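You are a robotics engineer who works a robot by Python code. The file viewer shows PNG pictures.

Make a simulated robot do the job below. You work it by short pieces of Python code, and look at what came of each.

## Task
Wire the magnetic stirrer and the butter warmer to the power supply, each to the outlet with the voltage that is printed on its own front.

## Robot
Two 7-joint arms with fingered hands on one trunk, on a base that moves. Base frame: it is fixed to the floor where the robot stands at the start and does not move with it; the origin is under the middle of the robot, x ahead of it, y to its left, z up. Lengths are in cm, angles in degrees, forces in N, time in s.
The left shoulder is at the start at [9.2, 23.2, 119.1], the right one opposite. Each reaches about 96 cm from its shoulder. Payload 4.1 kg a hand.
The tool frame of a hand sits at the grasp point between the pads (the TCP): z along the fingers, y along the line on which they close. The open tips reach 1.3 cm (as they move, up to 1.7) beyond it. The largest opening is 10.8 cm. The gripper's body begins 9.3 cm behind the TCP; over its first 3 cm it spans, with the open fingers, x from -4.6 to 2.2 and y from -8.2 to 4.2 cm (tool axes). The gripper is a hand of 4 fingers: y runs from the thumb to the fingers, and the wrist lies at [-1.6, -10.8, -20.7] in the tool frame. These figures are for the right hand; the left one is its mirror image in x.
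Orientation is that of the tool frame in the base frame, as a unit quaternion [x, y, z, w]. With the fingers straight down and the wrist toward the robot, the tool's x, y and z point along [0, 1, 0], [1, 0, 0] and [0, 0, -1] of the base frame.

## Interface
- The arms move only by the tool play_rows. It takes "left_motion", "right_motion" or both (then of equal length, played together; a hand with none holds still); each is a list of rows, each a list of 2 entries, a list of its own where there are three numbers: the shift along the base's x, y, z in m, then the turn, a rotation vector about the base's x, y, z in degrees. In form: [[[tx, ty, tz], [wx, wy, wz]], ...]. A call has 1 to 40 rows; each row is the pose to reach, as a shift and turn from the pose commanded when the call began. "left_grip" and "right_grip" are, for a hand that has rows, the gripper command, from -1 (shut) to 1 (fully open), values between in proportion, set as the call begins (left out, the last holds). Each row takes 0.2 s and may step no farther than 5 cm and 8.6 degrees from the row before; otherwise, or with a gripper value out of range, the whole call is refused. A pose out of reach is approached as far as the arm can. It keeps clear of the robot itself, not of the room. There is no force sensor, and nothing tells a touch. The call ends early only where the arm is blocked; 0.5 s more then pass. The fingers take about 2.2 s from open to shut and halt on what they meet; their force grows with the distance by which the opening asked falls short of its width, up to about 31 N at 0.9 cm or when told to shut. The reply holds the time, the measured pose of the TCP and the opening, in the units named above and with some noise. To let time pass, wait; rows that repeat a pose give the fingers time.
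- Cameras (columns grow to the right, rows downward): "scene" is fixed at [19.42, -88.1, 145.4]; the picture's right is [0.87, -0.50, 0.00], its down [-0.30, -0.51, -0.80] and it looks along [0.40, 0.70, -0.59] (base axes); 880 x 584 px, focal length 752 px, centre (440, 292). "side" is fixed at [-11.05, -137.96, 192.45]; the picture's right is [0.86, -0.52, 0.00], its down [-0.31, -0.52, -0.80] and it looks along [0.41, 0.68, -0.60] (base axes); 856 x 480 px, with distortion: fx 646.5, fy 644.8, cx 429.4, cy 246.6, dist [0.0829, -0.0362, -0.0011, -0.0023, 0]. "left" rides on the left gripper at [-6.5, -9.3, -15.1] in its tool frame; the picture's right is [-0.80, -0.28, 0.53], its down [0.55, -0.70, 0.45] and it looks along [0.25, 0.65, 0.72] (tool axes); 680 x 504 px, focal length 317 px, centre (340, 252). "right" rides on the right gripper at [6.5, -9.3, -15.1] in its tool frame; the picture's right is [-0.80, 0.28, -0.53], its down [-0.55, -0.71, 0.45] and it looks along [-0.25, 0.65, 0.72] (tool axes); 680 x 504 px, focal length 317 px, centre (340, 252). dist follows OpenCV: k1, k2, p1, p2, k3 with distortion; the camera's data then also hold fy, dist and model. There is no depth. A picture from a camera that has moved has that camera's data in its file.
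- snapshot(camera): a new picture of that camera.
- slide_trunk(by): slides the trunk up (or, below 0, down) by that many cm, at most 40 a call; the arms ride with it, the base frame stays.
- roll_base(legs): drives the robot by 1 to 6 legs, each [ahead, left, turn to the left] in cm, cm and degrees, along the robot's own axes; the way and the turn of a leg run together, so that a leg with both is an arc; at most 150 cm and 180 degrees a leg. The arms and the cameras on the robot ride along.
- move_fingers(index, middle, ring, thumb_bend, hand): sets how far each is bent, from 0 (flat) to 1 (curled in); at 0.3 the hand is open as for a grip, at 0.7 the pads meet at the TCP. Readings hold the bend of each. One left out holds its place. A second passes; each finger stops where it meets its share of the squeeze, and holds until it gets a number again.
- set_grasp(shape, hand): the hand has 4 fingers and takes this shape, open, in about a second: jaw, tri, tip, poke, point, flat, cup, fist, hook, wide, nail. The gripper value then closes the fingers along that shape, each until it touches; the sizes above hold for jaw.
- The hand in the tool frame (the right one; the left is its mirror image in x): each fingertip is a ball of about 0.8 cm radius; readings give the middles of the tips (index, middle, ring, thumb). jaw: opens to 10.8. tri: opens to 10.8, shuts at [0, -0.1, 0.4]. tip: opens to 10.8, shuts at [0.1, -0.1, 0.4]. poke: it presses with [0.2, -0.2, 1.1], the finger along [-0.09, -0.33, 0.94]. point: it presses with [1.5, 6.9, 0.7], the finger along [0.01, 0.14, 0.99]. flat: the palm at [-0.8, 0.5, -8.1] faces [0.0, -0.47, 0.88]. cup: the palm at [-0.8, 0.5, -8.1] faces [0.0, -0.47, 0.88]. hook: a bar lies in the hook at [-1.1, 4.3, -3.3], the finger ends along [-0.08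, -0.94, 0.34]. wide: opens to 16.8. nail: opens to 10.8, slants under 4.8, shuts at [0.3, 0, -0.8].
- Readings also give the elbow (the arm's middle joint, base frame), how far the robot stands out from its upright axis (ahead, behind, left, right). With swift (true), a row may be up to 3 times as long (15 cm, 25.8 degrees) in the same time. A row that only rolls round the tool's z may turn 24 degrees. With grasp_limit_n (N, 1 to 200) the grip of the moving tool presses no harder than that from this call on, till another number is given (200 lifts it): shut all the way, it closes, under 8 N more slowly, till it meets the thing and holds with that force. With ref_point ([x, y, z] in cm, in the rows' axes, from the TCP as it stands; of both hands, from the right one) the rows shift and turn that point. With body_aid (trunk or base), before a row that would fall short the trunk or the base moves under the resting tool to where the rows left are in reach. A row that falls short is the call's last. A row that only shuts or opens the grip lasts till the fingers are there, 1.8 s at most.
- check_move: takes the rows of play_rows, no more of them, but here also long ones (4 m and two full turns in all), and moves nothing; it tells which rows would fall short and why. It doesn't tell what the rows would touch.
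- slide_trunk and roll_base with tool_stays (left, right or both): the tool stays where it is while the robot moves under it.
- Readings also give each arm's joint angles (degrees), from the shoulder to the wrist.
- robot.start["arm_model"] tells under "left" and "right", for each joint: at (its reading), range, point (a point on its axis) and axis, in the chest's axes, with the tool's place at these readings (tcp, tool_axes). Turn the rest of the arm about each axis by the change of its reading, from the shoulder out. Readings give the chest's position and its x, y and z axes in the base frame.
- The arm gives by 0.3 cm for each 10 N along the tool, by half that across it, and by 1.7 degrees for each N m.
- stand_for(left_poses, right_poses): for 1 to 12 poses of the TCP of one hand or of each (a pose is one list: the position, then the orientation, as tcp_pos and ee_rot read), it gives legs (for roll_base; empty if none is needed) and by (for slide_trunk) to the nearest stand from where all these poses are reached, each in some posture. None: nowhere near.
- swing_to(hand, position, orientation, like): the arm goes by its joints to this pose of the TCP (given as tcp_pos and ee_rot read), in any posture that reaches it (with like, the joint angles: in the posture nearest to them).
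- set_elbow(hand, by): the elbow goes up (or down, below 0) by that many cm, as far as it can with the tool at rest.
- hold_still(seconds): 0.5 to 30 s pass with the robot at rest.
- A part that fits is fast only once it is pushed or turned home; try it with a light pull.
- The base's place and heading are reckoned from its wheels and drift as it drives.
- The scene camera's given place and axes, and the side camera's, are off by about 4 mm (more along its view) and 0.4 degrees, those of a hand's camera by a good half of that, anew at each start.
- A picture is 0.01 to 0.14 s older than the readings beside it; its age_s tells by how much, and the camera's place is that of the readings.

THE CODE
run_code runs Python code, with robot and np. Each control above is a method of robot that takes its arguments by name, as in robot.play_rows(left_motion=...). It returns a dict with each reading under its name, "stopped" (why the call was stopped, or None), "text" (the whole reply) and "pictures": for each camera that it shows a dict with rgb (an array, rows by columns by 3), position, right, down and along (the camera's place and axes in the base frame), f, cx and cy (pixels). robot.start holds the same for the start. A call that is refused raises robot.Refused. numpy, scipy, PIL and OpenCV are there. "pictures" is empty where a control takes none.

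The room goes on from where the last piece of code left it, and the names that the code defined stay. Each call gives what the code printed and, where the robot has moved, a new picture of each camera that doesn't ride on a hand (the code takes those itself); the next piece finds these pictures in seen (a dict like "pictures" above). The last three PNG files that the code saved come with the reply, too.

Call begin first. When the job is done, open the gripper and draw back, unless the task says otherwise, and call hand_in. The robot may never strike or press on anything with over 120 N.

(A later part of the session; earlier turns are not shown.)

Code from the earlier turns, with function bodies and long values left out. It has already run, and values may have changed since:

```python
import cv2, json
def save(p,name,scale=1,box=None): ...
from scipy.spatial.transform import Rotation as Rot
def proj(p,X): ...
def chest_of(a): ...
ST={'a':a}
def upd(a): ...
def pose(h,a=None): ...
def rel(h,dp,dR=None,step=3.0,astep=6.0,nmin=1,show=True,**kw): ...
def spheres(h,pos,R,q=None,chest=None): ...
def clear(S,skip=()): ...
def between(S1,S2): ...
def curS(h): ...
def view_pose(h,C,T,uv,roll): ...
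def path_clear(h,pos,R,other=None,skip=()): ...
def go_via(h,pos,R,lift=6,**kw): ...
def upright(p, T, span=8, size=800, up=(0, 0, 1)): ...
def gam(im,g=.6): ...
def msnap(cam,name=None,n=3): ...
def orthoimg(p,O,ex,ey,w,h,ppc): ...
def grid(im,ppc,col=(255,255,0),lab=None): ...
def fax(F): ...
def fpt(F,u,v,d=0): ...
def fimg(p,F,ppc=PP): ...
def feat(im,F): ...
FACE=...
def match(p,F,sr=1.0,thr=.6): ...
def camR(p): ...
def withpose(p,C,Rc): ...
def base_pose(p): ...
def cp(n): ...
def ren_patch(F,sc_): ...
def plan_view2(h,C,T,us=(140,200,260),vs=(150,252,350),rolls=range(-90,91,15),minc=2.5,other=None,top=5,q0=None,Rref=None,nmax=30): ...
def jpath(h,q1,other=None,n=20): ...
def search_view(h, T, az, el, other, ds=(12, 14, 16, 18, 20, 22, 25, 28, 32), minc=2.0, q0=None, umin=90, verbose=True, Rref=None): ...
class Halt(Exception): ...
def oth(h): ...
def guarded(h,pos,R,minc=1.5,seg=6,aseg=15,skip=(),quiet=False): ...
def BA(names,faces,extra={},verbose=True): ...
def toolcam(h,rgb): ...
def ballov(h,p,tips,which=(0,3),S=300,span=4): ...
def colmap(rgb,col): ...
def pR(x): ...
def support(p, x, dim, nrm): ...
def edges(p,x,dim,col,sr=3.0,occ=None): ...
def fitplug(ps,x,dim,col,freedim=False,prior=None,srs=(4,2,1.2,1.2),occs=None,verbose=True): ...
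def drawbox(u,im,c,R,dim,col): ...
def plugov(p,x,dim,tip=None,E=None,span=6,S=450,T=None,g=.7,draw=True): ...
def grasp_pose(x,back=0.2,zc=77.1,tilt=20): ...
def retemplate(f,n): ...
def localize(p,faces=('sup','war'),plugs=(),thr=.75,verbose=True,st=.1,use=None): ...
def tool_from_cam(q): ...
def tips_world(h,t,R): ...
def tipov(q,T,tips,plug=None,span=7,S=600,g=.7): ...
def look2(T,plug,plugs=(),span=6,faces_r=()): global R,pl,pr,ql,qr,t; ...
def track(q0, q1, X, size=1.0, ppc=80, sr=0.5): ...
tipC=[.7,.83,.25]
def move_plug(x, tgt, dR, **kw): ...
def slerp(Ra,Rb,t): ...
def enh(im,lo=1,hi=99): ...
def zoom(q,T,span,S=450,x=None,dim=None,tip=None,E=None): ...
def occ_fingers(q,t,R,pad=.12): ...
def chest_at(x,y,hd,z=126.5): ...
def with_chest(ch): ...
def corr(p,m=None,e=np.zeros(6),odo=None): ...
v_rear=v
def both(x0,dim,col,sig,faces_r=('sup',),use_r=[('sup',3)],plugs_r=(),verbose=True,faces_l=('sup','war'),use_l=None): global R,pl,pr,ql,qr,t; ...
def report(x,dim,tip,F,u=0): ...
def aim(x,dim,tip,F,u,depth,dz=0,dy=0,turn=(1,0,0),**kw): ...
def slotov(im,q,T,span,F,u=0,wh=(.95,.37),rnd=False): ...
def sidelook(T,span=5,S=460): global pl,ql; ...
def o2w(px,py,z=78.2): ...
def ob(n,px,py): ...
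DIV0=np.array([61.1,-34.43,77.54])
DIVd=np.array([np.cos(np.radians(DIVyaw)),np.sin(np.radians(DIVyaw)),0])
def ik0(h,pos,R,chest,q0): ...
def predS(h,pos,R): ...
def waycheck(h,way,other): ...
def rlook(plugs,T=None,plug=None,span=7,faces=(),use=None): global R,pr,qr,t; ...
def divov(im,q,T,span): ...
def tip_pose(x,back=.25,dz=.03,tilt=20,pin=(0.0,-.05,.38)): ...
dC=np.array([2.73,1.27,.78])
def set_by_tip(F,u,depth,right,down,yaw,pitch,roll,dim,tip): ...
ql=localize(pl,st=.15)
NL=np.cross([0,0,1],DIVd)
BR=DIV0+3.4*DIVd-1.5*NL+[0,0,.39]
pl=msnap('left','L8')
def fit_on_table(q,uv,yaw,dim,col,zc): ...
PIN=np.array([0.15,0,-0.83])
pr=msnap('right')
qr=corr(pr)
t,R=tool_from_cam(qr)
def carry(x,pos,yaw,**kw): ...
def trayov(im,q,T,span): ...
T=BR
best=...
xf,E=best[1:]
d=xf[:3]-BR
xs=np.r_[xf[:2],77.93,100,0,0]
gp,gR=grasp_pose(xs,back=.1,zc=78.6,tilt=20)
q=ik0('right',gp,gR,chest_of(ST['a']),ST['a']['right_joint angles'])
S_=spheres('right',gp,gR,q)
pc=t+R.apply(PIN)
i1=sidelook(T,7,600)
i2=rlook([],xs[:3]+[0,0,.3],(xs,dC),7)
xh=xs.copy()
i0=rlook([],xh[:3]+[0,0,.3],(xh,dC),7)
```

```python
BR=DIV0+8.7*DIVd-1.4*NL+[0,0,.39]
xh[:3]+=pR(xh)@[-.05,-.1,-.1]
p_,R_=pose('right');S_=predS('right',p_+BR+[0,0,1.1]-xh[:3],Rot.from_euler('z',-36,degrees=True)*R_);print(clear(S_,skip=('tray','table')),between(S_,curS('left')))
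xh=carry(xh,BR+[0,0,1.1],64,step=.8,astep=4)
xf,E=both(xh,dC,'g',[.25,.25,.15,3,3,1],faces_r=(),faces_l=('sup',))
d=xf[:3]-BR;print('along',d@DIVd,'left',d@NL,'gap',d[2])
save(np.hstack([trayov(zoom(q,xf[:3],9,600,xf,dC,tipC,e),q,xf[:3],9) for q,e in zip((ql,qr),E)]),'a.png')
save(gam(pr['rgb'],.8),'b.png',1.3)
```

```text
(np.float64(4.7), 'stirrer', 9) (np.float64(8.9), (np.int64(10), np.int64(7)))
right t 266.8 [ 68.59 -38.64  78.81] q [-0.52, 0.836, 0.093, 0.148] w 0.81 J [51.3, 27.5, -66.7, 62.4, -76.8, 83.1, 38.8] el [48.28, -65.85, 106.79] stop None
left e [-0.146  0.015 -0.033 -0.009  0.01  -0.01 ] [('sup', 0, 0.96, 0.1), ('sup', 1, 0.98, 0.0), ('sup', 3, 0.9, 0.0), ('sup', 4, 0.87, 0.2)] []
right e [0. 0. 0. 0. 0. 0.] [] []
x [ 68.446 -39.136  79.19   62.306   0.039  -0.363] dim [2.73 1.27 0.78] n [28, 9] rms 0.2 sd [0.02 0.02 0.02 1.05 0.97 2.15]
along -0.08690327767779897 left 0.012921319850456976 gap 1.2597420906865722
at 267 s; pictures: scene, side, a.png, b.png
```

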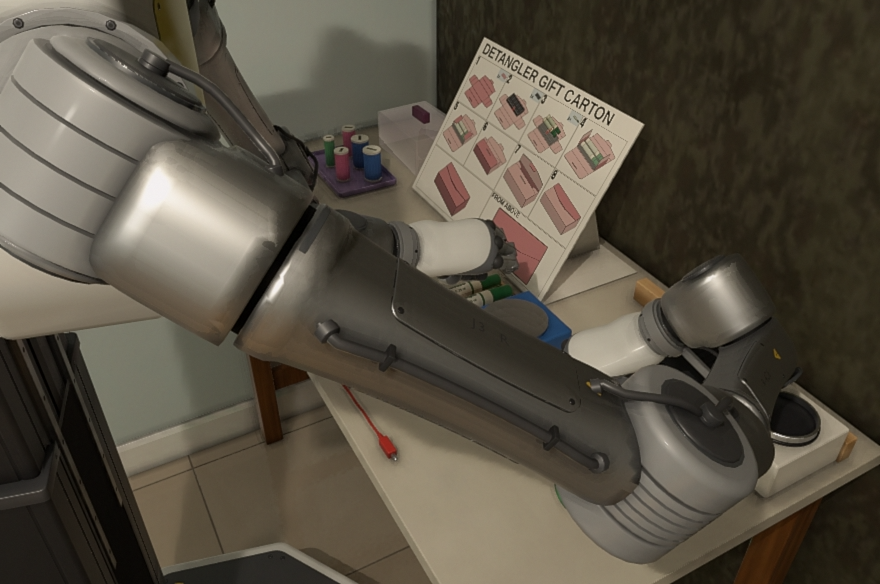

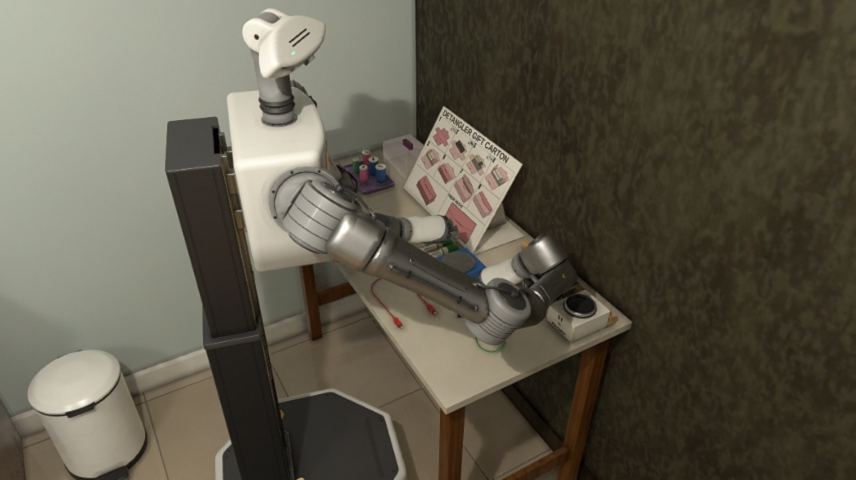

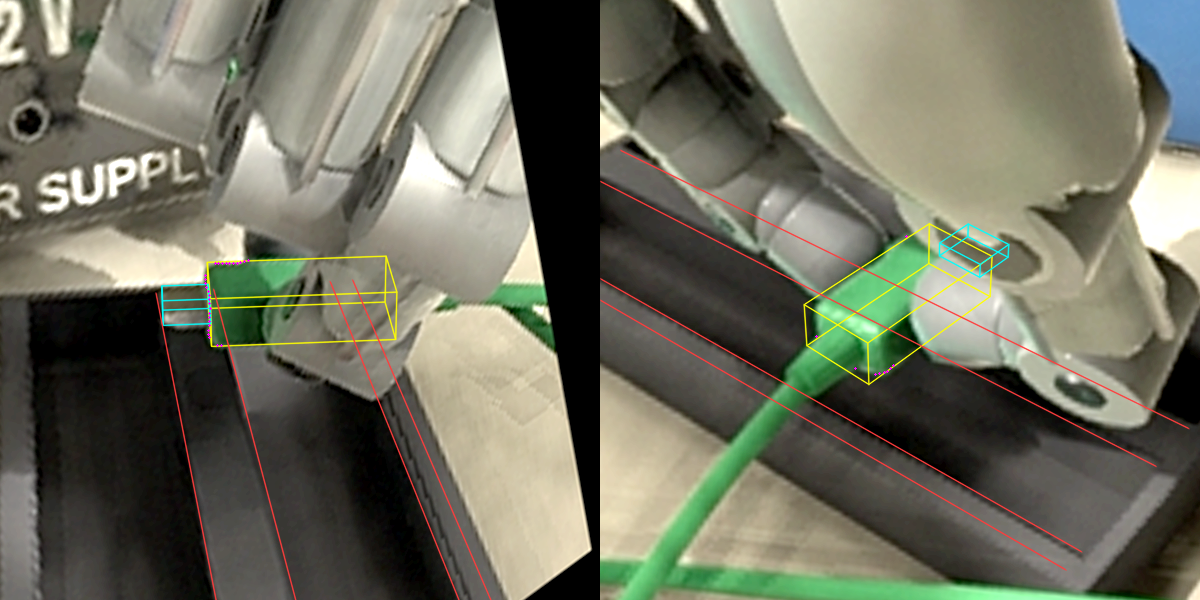

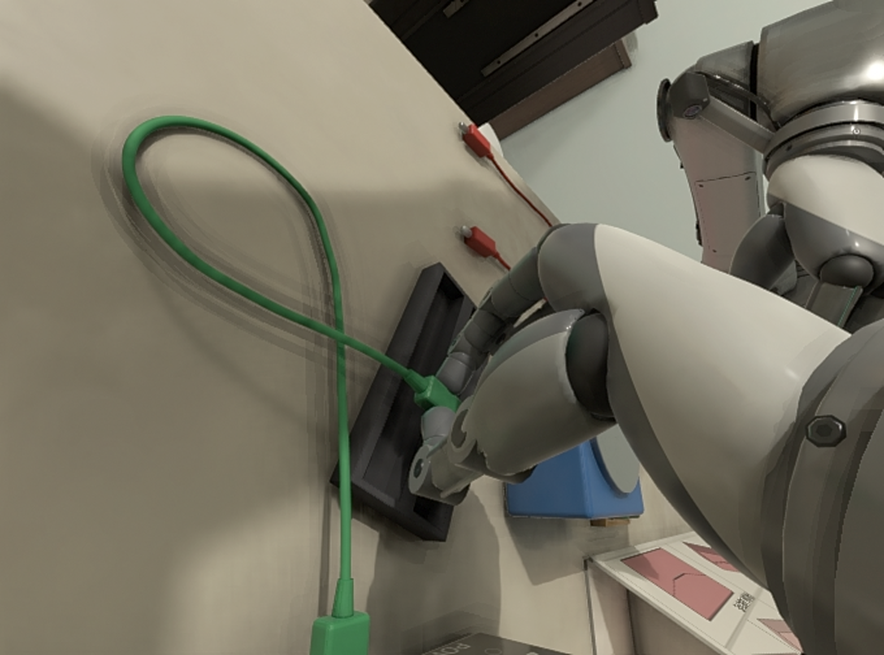

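```python
rel('right',[0,0,-1.2]+.3*DIVd,step=.2)
T=BR
i0=sidelook(T,7,450)
rel('right',[0,0,0],nmin=2,grip=-.66);upd(robot.hold_still(seconds=1.0))
i1=sidelook(T,7,450)
i2=rlook([],T,None,7)
save(np.hstack([i0,i1,cv2.resize(i2,(450,450))]),'a.png')
```

```text
right t 268.5 [ 68.98 -38.91  77.59] q [-0.521, 0.836, 0.089, 0.147] w 0.81 J [51.2, 26.6, -67.2, 60.0, -77.1, 82.8, 37.3] el [48.4, -65.48, 106.46] stop None
right t 270.2 [ 68.97 -38.91  77.61] q [-0.521, 0.836, 0.089, 0.147] w 1.77 J [51.2, 26.6, -67.2, 60.1, -77.2, 82.8, 37.3] el [48.49, -65.35, 106.38] stop None
right e [0. 0. 0. 0. 0. 0.] [] []
tcp cam [ 68.949 -38.846  77.753] read [ 68.97 -38.91  77.61] tips [[0.18, 1.72, -0.66], [0.09, -1.83, -0.87]] world [[67.23, -38.44, 78.31], [70.42, -39.99, 78.54]] w 1.77
at 271 s; pictures: scene, side, a.png
```

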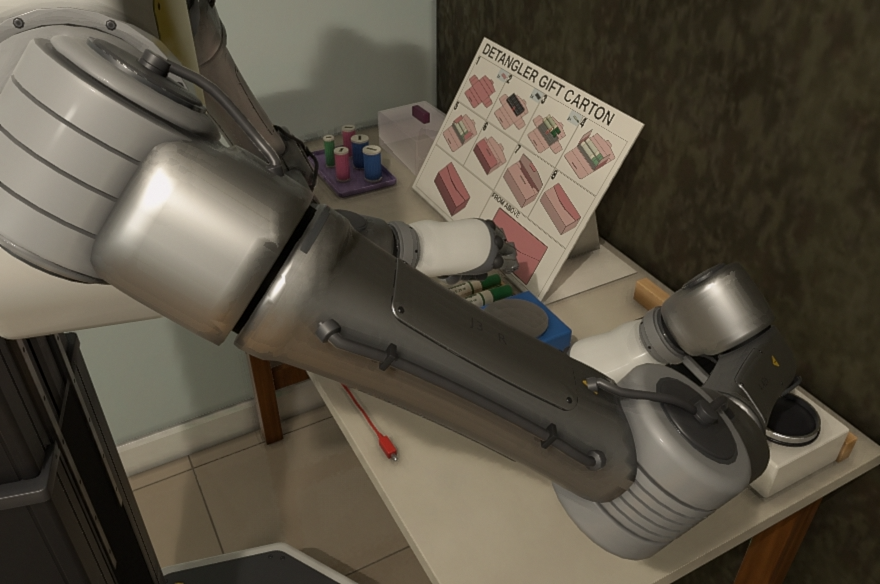

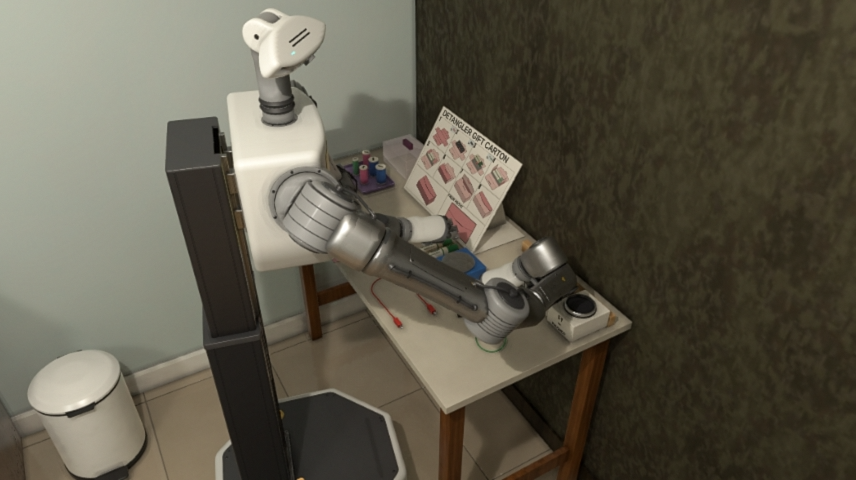

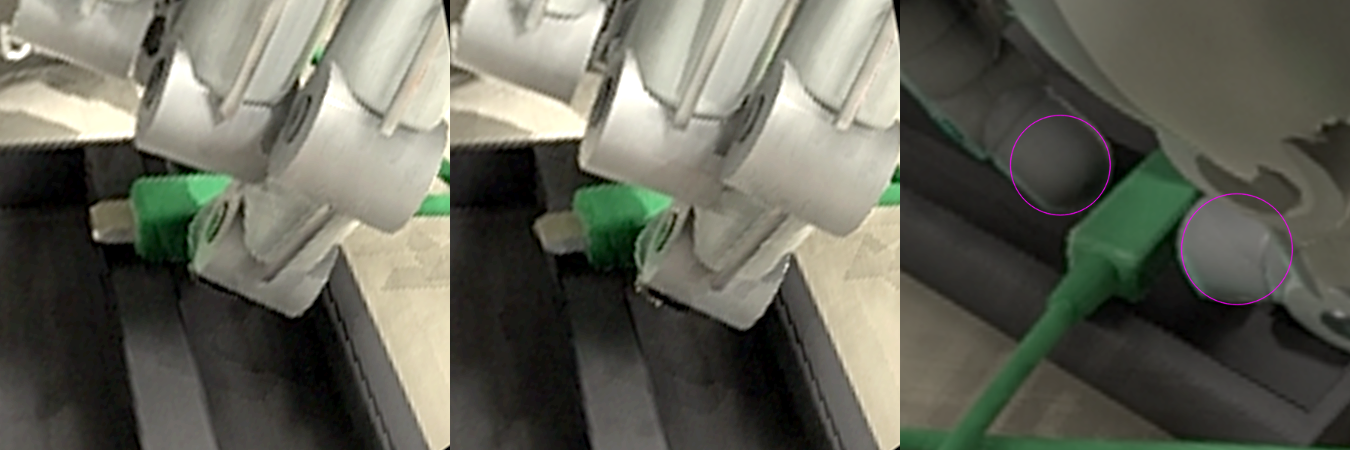

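```python
rel('right',[0,0,0],nmin=2,grip=-.55,show=False);upd(robot.hold_still(seconds=.7))
rel('right',[0,0,2],step=.5,show=False)
rel('right',[0,0,4],Rot.from_euler('z',8,degrees=True),step=1.5)
upd(robot.set_grasp(shape='tip',hand='right'))
rel('right',[0,0,0],nmin=2,grip=-.64,show=False);upd(robot.hold_still(seconds=1.5))
xh=np.r_[BR+.3*DIVd,75,0,0]
xf,E=both(xh,dC,'g',[.3,.3,.02,8,.5,.3],faces_r=(),faces_l=('sup',))
d=xf[:3]-DIV0;print('along',d@DIVd,'left',d@NL,'gap',d[2]-.39,ST['a']['right_fingertips'],ST['a']['right_width'])
save(np.hstack([trayov(zoom(q,xf[:3],7,600,xf,dC,tipC,e),q,xf[:3],7) for q,e in zip((ql,qr),E)]),'a.png')
```

```text
right t 274.8 [ 68.74 -38.9   83.7 ] q [-0.578, 0.797, 0.099, 0.143] w 2.52 J [56.0, 28.5, -67.1, 65.1, -75.5, 89.5, 36.8] el [49.93, -66.29, 109.24] stop None
left e [-0.17   0.037 -0.022 -0.015  0.013 -0.011] [('sup', 0, 0.96, 0.0), ('sup', 1, 0.95, 0.1), ('sup', 4, 0.91, 0.2), ('sup', 6, 0.92, 0.3)] []
right e [0. 0. 0. 0. 0. 0.] [] []
x [ 68.669 -39.141  78.03   74.948  -3.717  -0.016] dim [2.73 1.27 0.78] n [101, 55] rms 0.38 sd [0.03 0.02 0.02 1.23 0.77 0.6 ]
along 8.819817169061414 left -1.3022238693590795 gap 0.09976162656130383 [[0.06, 1.67, 0.39], [-0.92, -0.39, -5.08], [-2.73, -0.73, -6.07], [-0.04, -1.75, 0.32]] 1.75
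at 280 s; pictures: scene, side, a.png
```

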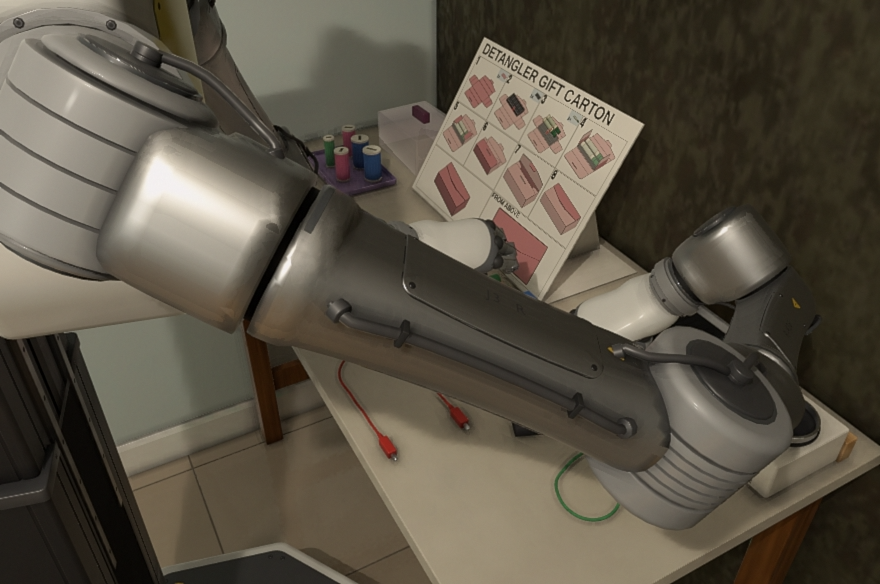

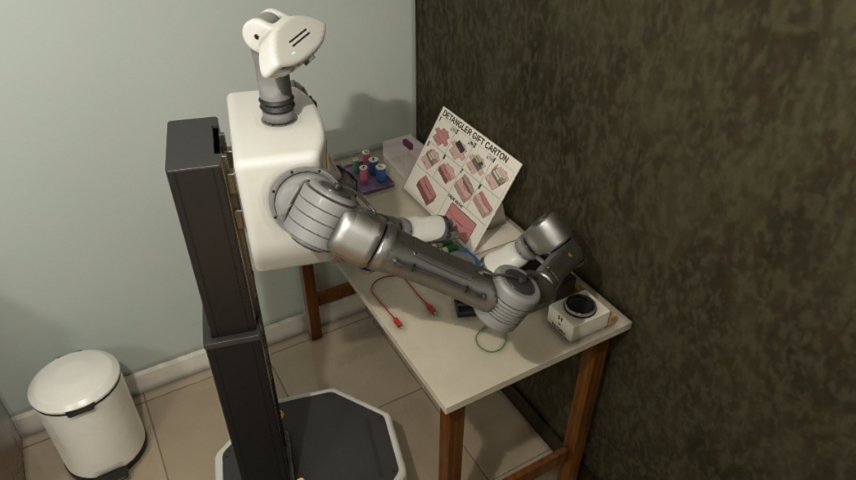

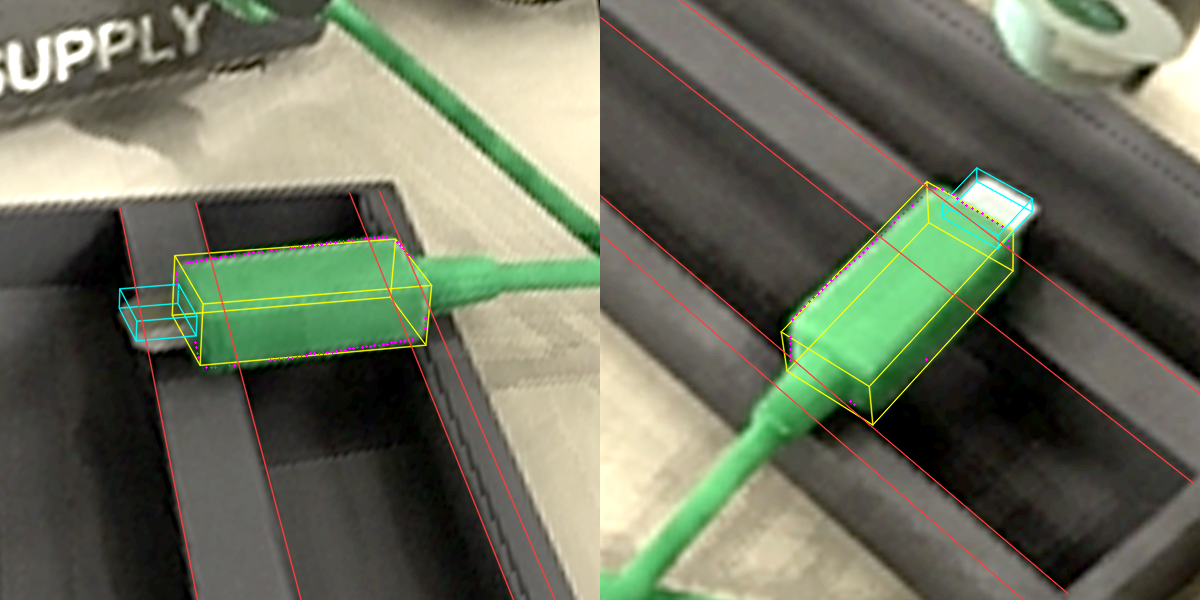

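```python
xC2=np.r_[xf[:2],77.94,73.5,0,0]
gp,gR=tip_pose(xC2,back=.28)
rel('right',gp+[0,0,1.4]-t,gR*R.inv(),step=1)
pl=msnap('left');ql=dict(ql);ql['rgb']=pl['rgb']
pr=msnap('right');qr=corr(pr);t,R=tool_from_cam(qr);tw=tips_world('right',t,R)[[0,3]]
x2,e=fit_on_table(qr,proj(qr,xC2[:3]),73.5,dC,'g',77.94)
print('want',gp+[0,0,1.4],t,'mid of tips in plug frame',(tw.mean(0)-xC2[:3])@pR(xC2),(tw.mean(0)-x2[:3])@pR(xC2))
save(np.hstack([tipov(q,xC2[:3]+[0,0,.7],tw,(xC2,dC),7) for q in(ql,qr)]),'a.png')
```

```text
right t 282.0 [ 68.73 -39.53  79.68] q [-0.591, 0.788, 0.118, 0.127] w 1.75 J [55.0, 25.1, -69.2, 56.2, -75.4, 91.2, 29.3] el [50.05, -64.22, 108.1] stop None
fit [ 68.776 -39.127  77.94   74.217   0.     -0.   ] 34 35
want [ 68.52  -39.525  79.729] [ 68.727 -39.577  79.725] mid of tips in plug frame [-0.29  -0.205  1.447] [-0.334 -0.107  1.447]
at 282 s; pictures: scene, side, a.png
```

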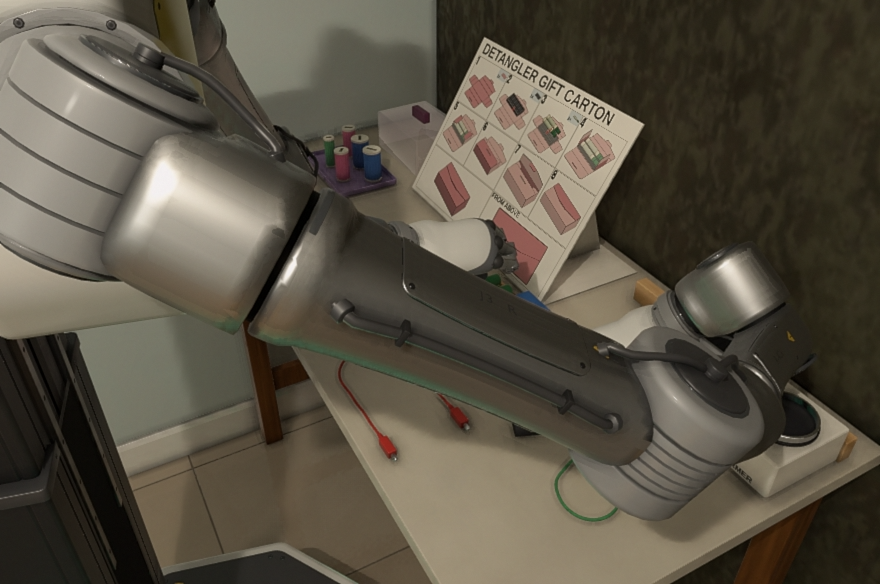

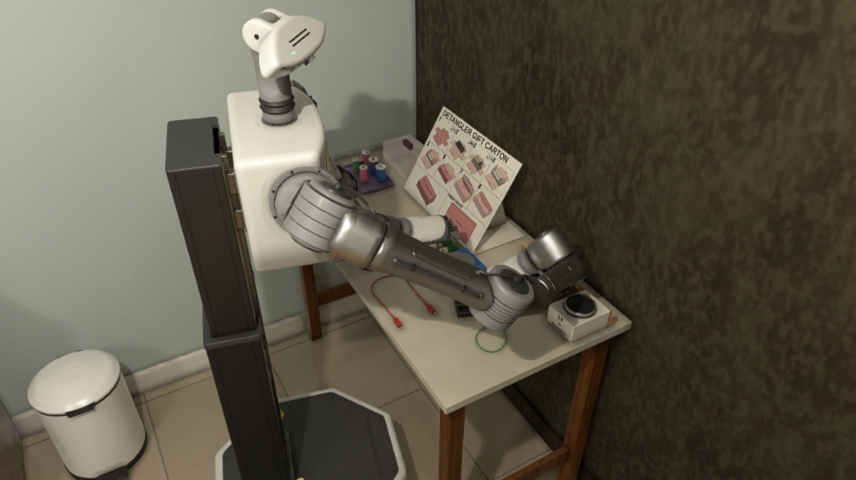

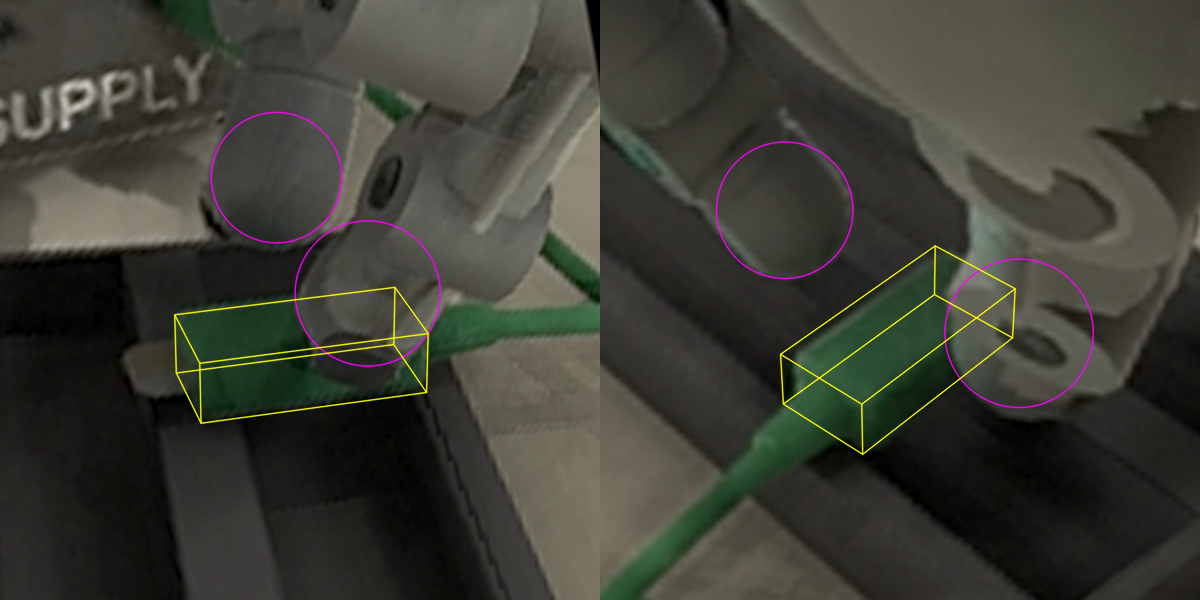

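```python
Rp=pR(xC2)
rel('right',Rp@[.03,.13,-.7],step=.3,show=False)
rel('right',Rp@[0,0,-.73],step=.3)
i0=rlook([],xC2[:3]+[0,0,.3],(xC2,dC),6);tw=tips_world('right',t,R)[[0,3]];print('mid of tips in plug frame',(tw.mean(0)-xC2[:3])@pR(xC2))
i1=sidelook(xC2[:3]+[0,0,.3],6,600)
save(np.hstack([tipov(ql,xC2[:3]+[0,0,.3],tw,(xC2,dC),6),i0]),'a.png')
```

```text
right t 283.9 [ 68.69 -39.36  78.57] q [-0.592, 0.787, 0.117, 0.13] w 1.81 J [54.4, 24.4, -69.5, 54.9, -75.8, 90.4, 28.1] el [50.28, -63.45, 107.46] stop None
right e [0. 0. 0. 0. 0. 0.] [] []
tcp cam [ 68.665 -39.375  78.646] read [ 68.69 -39.36  78.57] tips [[0.06, 1.67, 0.39], [0.09, -1.84, 0.35]] world [[67.07, -38.85, 78.31], [70.43, -39.83, 78.23]] w 1.81
mid of tips in plug frame [-0.167 -0.134  0.33 ]
at 284 s; pictures: scene, side, a.png
```

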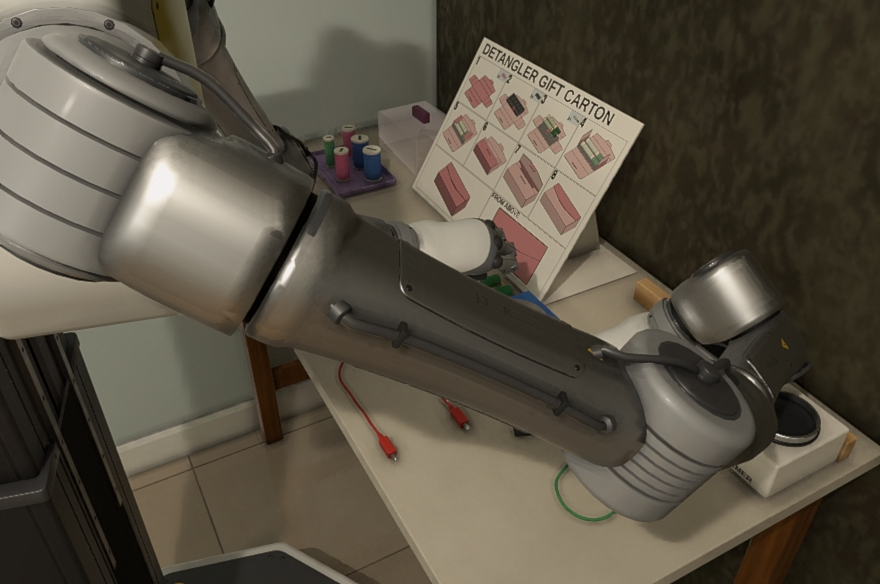

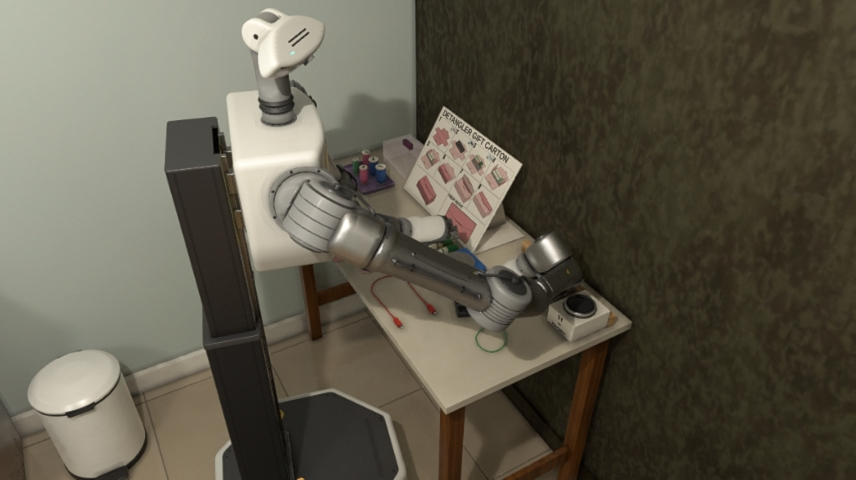

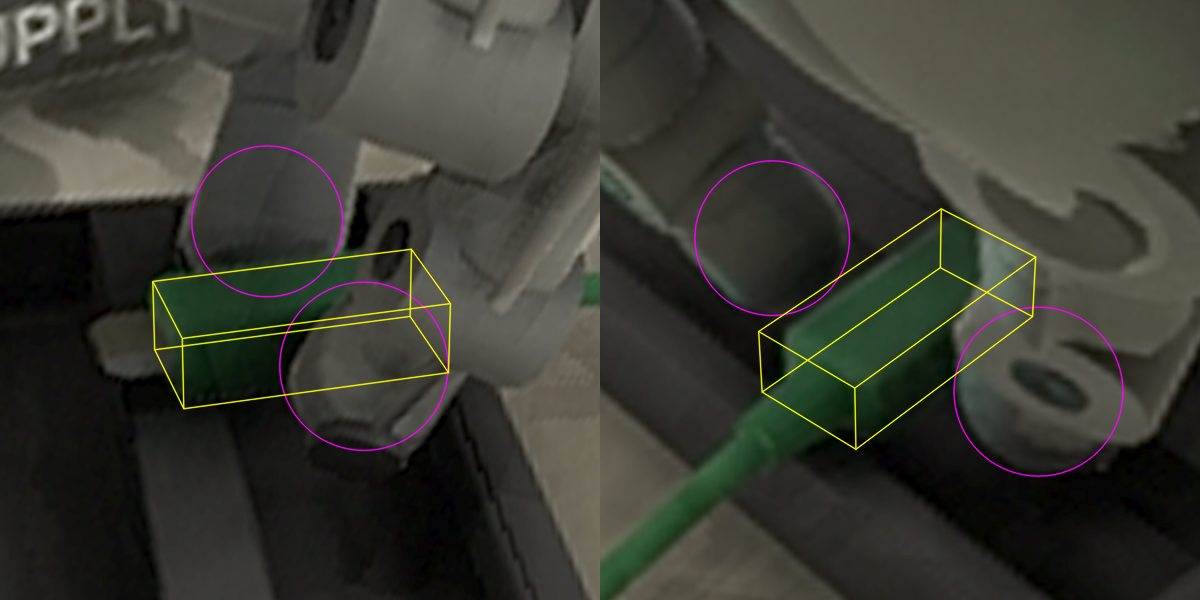

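```python
rel('right',[0,0,.55],step=.3,show=False)
pc=t+R.apply([0,-.05,.38])
move_plug(pc,pc+Rp@[-.25,.03,0],Rot.from_euler('z',-5,degrees=True),astep=2.5,show=False)
rel('right',[0,0,-.55],step=.2)
i0=rlook([],xC2[:3]+[0,0,.3],(xC2,dC),6);tw=tips_world('right',t,R)[[0,3]];print('mid of tips in plug frame',(tw.mean(0)-xC2[:3])@pR(xC2),(tw-DIV0)@NL)
i1=sidelook(xC2[:3]+[0,0,.3],6,600)
save(np.hstack([tipov(ql,xC2[:3]+[0,0,.3],tw,(xC2,dC),6),i0]),'a.png')
```

```text
right t 286.4 [ 68.62 -39.78  78.26] q [-0.558, 0.812, 0.112, 0.131] w 1.92 J [53.0, 25.6, -68.6, 56.3, -75.3, 88.0, 31.7] el [48.93, -64.72, 106.97] stop None
right e [0. 0. 0. 0. 0. 0.] [] []
tcp cam [ 68.556 -39.708  78.302] read [ 68.62 -39.78  78.26] tips [[0.06, 1.67, 0.39], [-0.09, -1.84, 0.31]] world [[67.0, -39.05, 77.98], [70.33, -40.17, 77.97]] w 1.92
mid of tips in plug frame [-0.449 -0.133  0.034] [-1.88  -1.582]
at 286 s; pictures: scene, side, a.png
```

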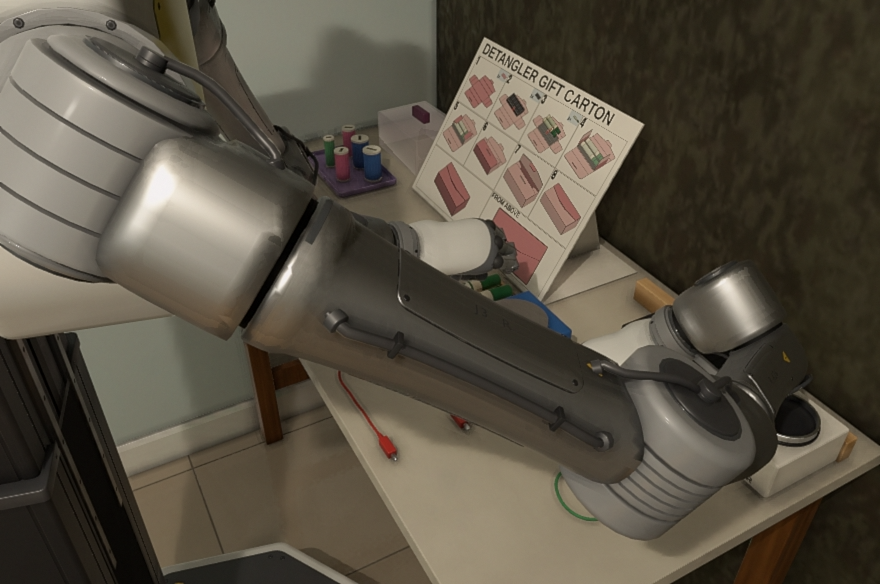

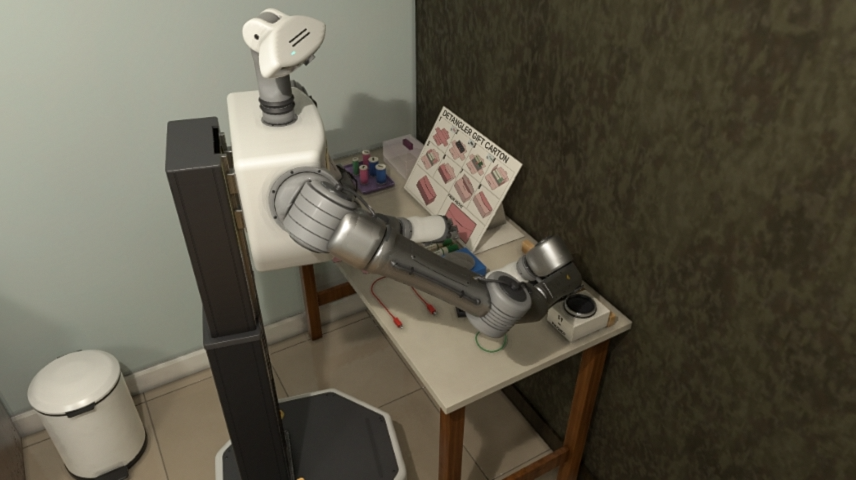

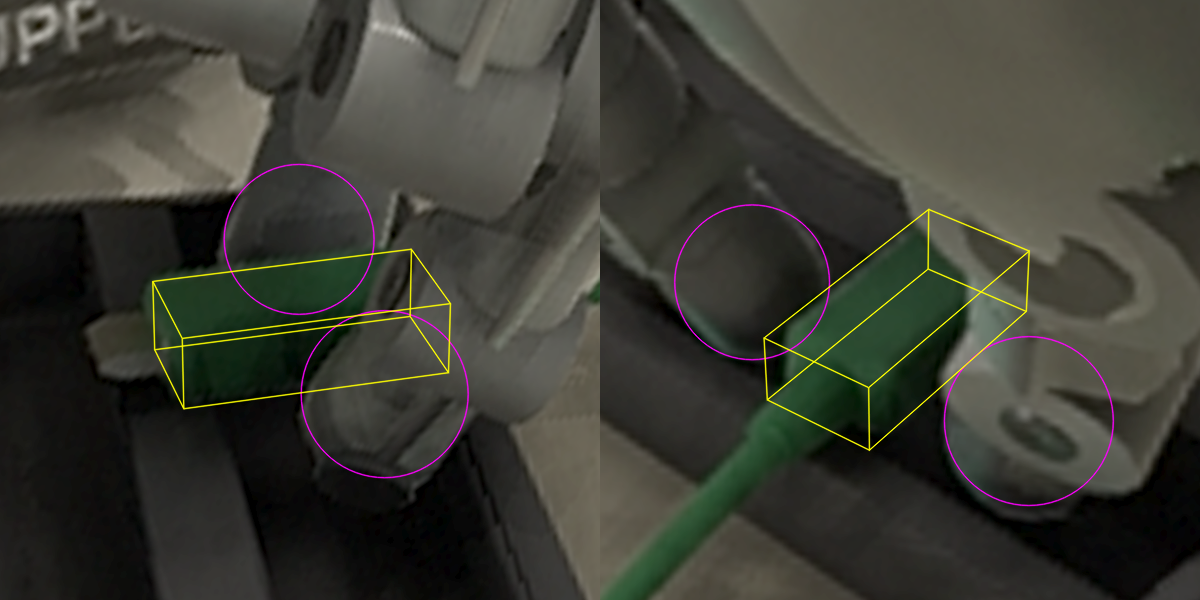

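```python
rel('right',[0,0,0],nmin=2,grip=-1,grasp_limit_n=10)
i0=sidelook(xC2[:3]+[0,0,.5],6,450)
rel('right',[0,0,2.2],step=.6)
i1=sidelook(xC2[:3]+[0,0,2.7],6,450)
rel('right',[0,0,0],nmin=4,grip=-1,grasp_limit_n=25);upd(robot.hold_still(seconds=1.5))
i2=sidelook(xC2[:3]+[0,0,2.7],6,450);print(ST['a']['right_fingertips'],ST['a']['right_width'])
save(np.hstack([i0,i1,i2]),'a.png')
xh=xC2.copy();xh[2]+=2.2;xh[3]=70
xf,E=both(xh,dC,'g',[.2,.2,.15,4,3,2],faces_r=(),faces_l=('sup',))
save(np.hstack([zoom(q,xf[:3],6,600,xf,dC,tipC,e) for q,e in zip((ql,qr),E)]),'b.png')
```

```text
right t 287.9 [ 68.62 -39.77  78.27] q [-0.558, 0.812, 0.112, 0.131] w 0.98 J [53.0, 25.6, -68.6, 56.4, -75.3, 88.0, 31.8] el [48.93, -64.72, 106.97] stop None
right t 289.2 [ 68.53 -39.76  80.39] q [-0.558, 0.812, 0.112, 0.131] w 0.97 J [53.2, 26.9, -66.4, 59.8, -76.0, 89.6, 34.5] el [49.35, -65.23, 107.82] stop None
right t 290.5 [ 68.52 -39.74  80.39] q [-0.558, 0.812, 0.112, 0.131] w 0.72 J [53.2, 26.9, -66.4, 59.7, -76.0, 89.6, 34.5] el [49.24, -65.55, 107.63] stop None
[[0.07, 1.1, 0.42], [-0.93, -0.21, -6.35], [-2.72, -0.47, -7.11], [0.09, -1.21, 0.26]] 0.75
left e [-0.169  0.029 -0.022 -0.016  0.013 -0.013] [('sup', 0, 0.96, 0.1), ('sup', 1, 0.97, 0.0), ('sup', 3, 0.89, 0.0), ('sup', 4, 0.89, 0.1), ('sup', 6, 0.77, 0.4)] []
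right e [0. 0. 0. 0. 0. 0.] [] []
x [ 68.612 -39.246  80.262  70.802  -0.248   0.198] dim [2.73 1.27 0.78] n [39, 5] rms 0.18 sd [0.15 0.03 0.06 6.64 2.87 3.86]
at 292 s; pictures: scene, side, a.png, b.png
```

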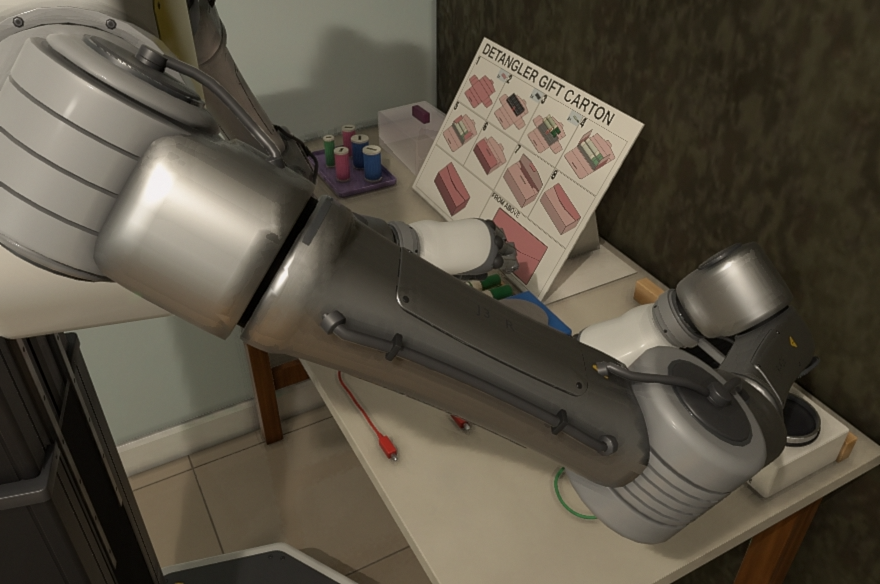

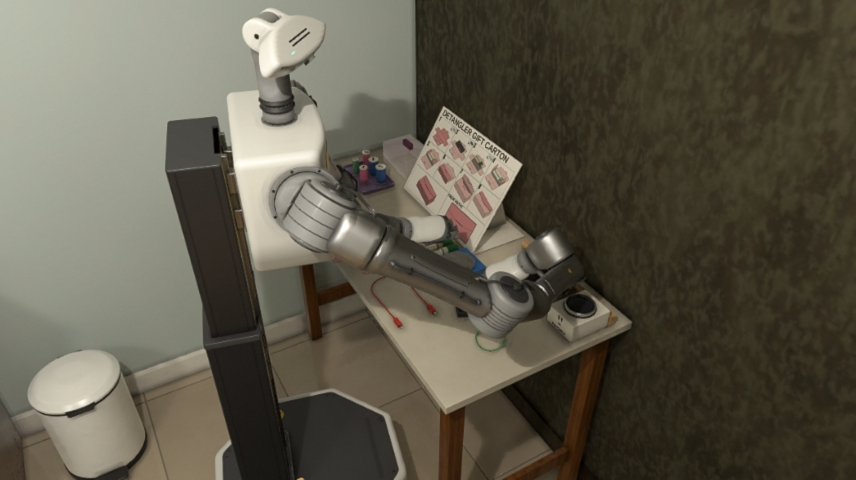

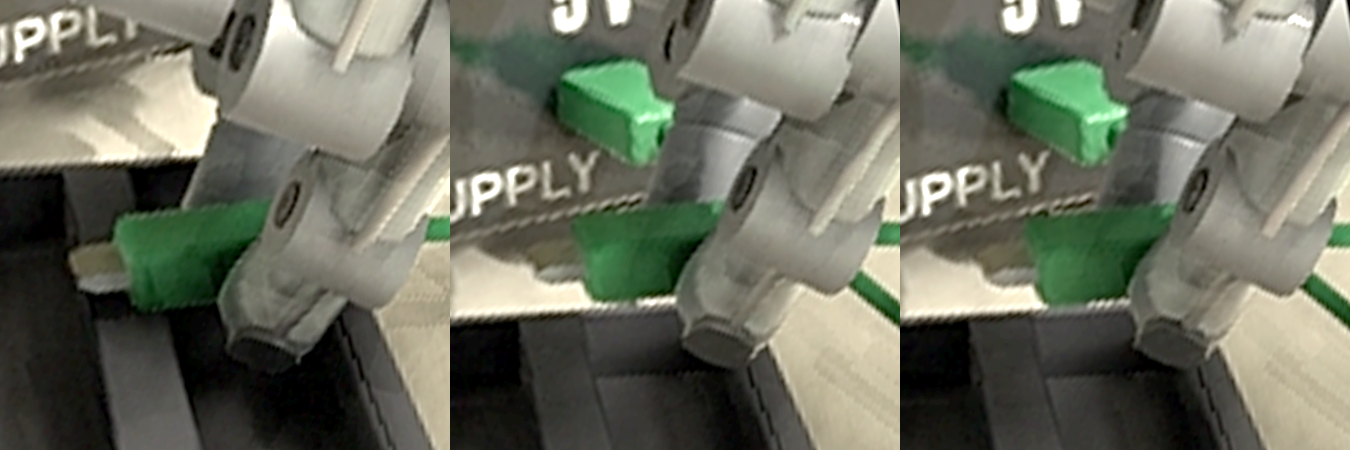

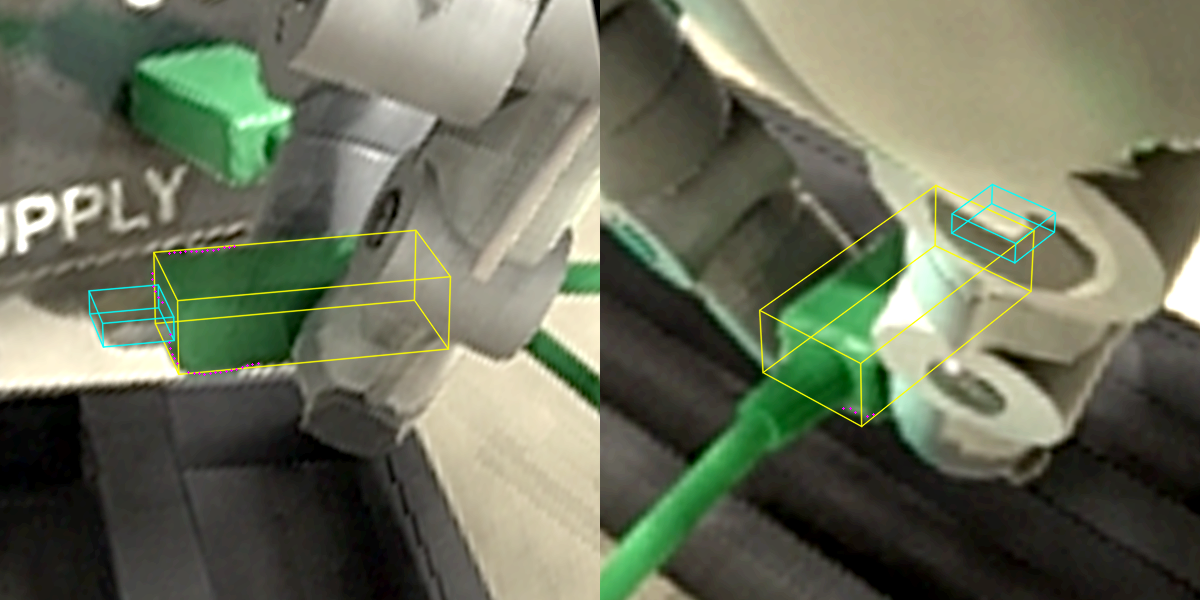

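```python
xh=xf.copy();xh[4:]=0
xh=carry(xh,[68.5,-48,80.6],25,step=1.2,astep=4)
xh=carry(xh,[72.5,-54.3,79.6],-1.3,step=1.2,astep=4)
F=FACE['war']
xh=aim(xh,dC,tipC,F,0,-1.2,step=.6)
v=v_rear;pL,RL=pose('left')
way=[(np.array([70,-32,91.]),slerp(RL,v[1],.5)),(v[0]+[0,0,1.5],v[1])]
waycheck('left',way,curS('right'))
for w in way: guarded('left',*w)
xf,E=both(xh,dC,'g',[.15,.3,.15,3,2,1],faces_r=())
tp=report(xf,dC,tipC,F)
T=fpt(F,0,0,-1.8)
save(np.hstack([zoom(ql,T,6,700),slotov(zoom(ql,T,6,700,xf,dC,tipC,E[0]),ql,T,6,F)]),'a.png')
save(np.hstack([pl['rgb'],pr['rgb']]),'b.png')
```

```text
right t 294.9 [ 68.09 -48.44  80.77] q [-0.196, 0.965, 0.055, 0.162] w 0.75 J [38.9, 44.5, -56.1, 79.0, -75.1, 63.8, 65.8] el [38.03, -75.44, 106.5] stop None
right t 296.8 [ 71.89 -54.26  79.66] q [0.027, 0.985, 0.015, 0.171] w 0.74 J [35.3, 47.8, -52.7, 78.2, -77.9, 49.0, 82.0] el [35.24, -76.94, 106.39] stop None
right t 298.3 [ 74.58 -54.32  79.1 ] q [0.027, 0.985, 0.014, 0.172] w 0.68 J [37.5, 44.4, -52.9, 71.8, -76.8, 50.2, 79.0] el [37.3, -75.04, 105.91] stop None
[ 70. -32.  91.] (np.float64(5.0), 'stirrer', 2) 14.9 margin 14 [  22.   11.  -69.  106.  -51. -101.   58.] elbow [48. -2. 92.]
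[ 72.2 -43.3  86.3] (np.float64(5.2), 'supply', 0) 3.5 margin 14 [ 26.  -7. -64.  76. -52. -99.  86.] elbow [ 46. -14.  93.]
left t 300.4 [ 69.74 -31.72  90.96] q [0.711, 0.61, 0.339, 0.089] w 2.16 J [19.4, 10.1, -67.0, 106.4, -53.9, -99.8, 56.5] el [46.9, -1.89, 90.88] stop None
  min clearance 5.7 now (np.float64(6.4), 'stirrer', 2) 15.2
left t 303.3 [ 72.26 -43.45  86.24] q [0.613, 0.731, 0.255, 0.16] w 2.16 J [29.5, -4.8, -68.3, 77.2, -46.6, -102.9, 89.2] el [48.28, -13.63, 93.97] stop None
  min clearance 3.4 now (np.float64(5.1), 'supply', 0) 3.4
left e [-0.001 -0.124  0.153 -0.259 -0.02   0.104] [('sup', 2, 0.98, 0.4), ('sup', 3, 0.9, 0.0), ('sup', 6, 0.82, 0.1), ('war', 1, 0.95, 0.3)] []
right e [0. 0. 0. 0. 0. 0.] [] []
x [ 75.345 -54.367  78.887  -0.903  -0.861   0.302] dim [2.73 1.27 0.78] n [55, 12] rms 0.17 sd [0.08 0.03 0.08 1.66 0.98 2.11]
tip: depth -1.08  right 0.03  down -0.02 | yaw 0.4 pitch -0.9 roll 0.3 | tcp [ 74.731 -54.355  79.136] w 0.68
at 303 s; pictures: scene, side, a.png, b.png
```

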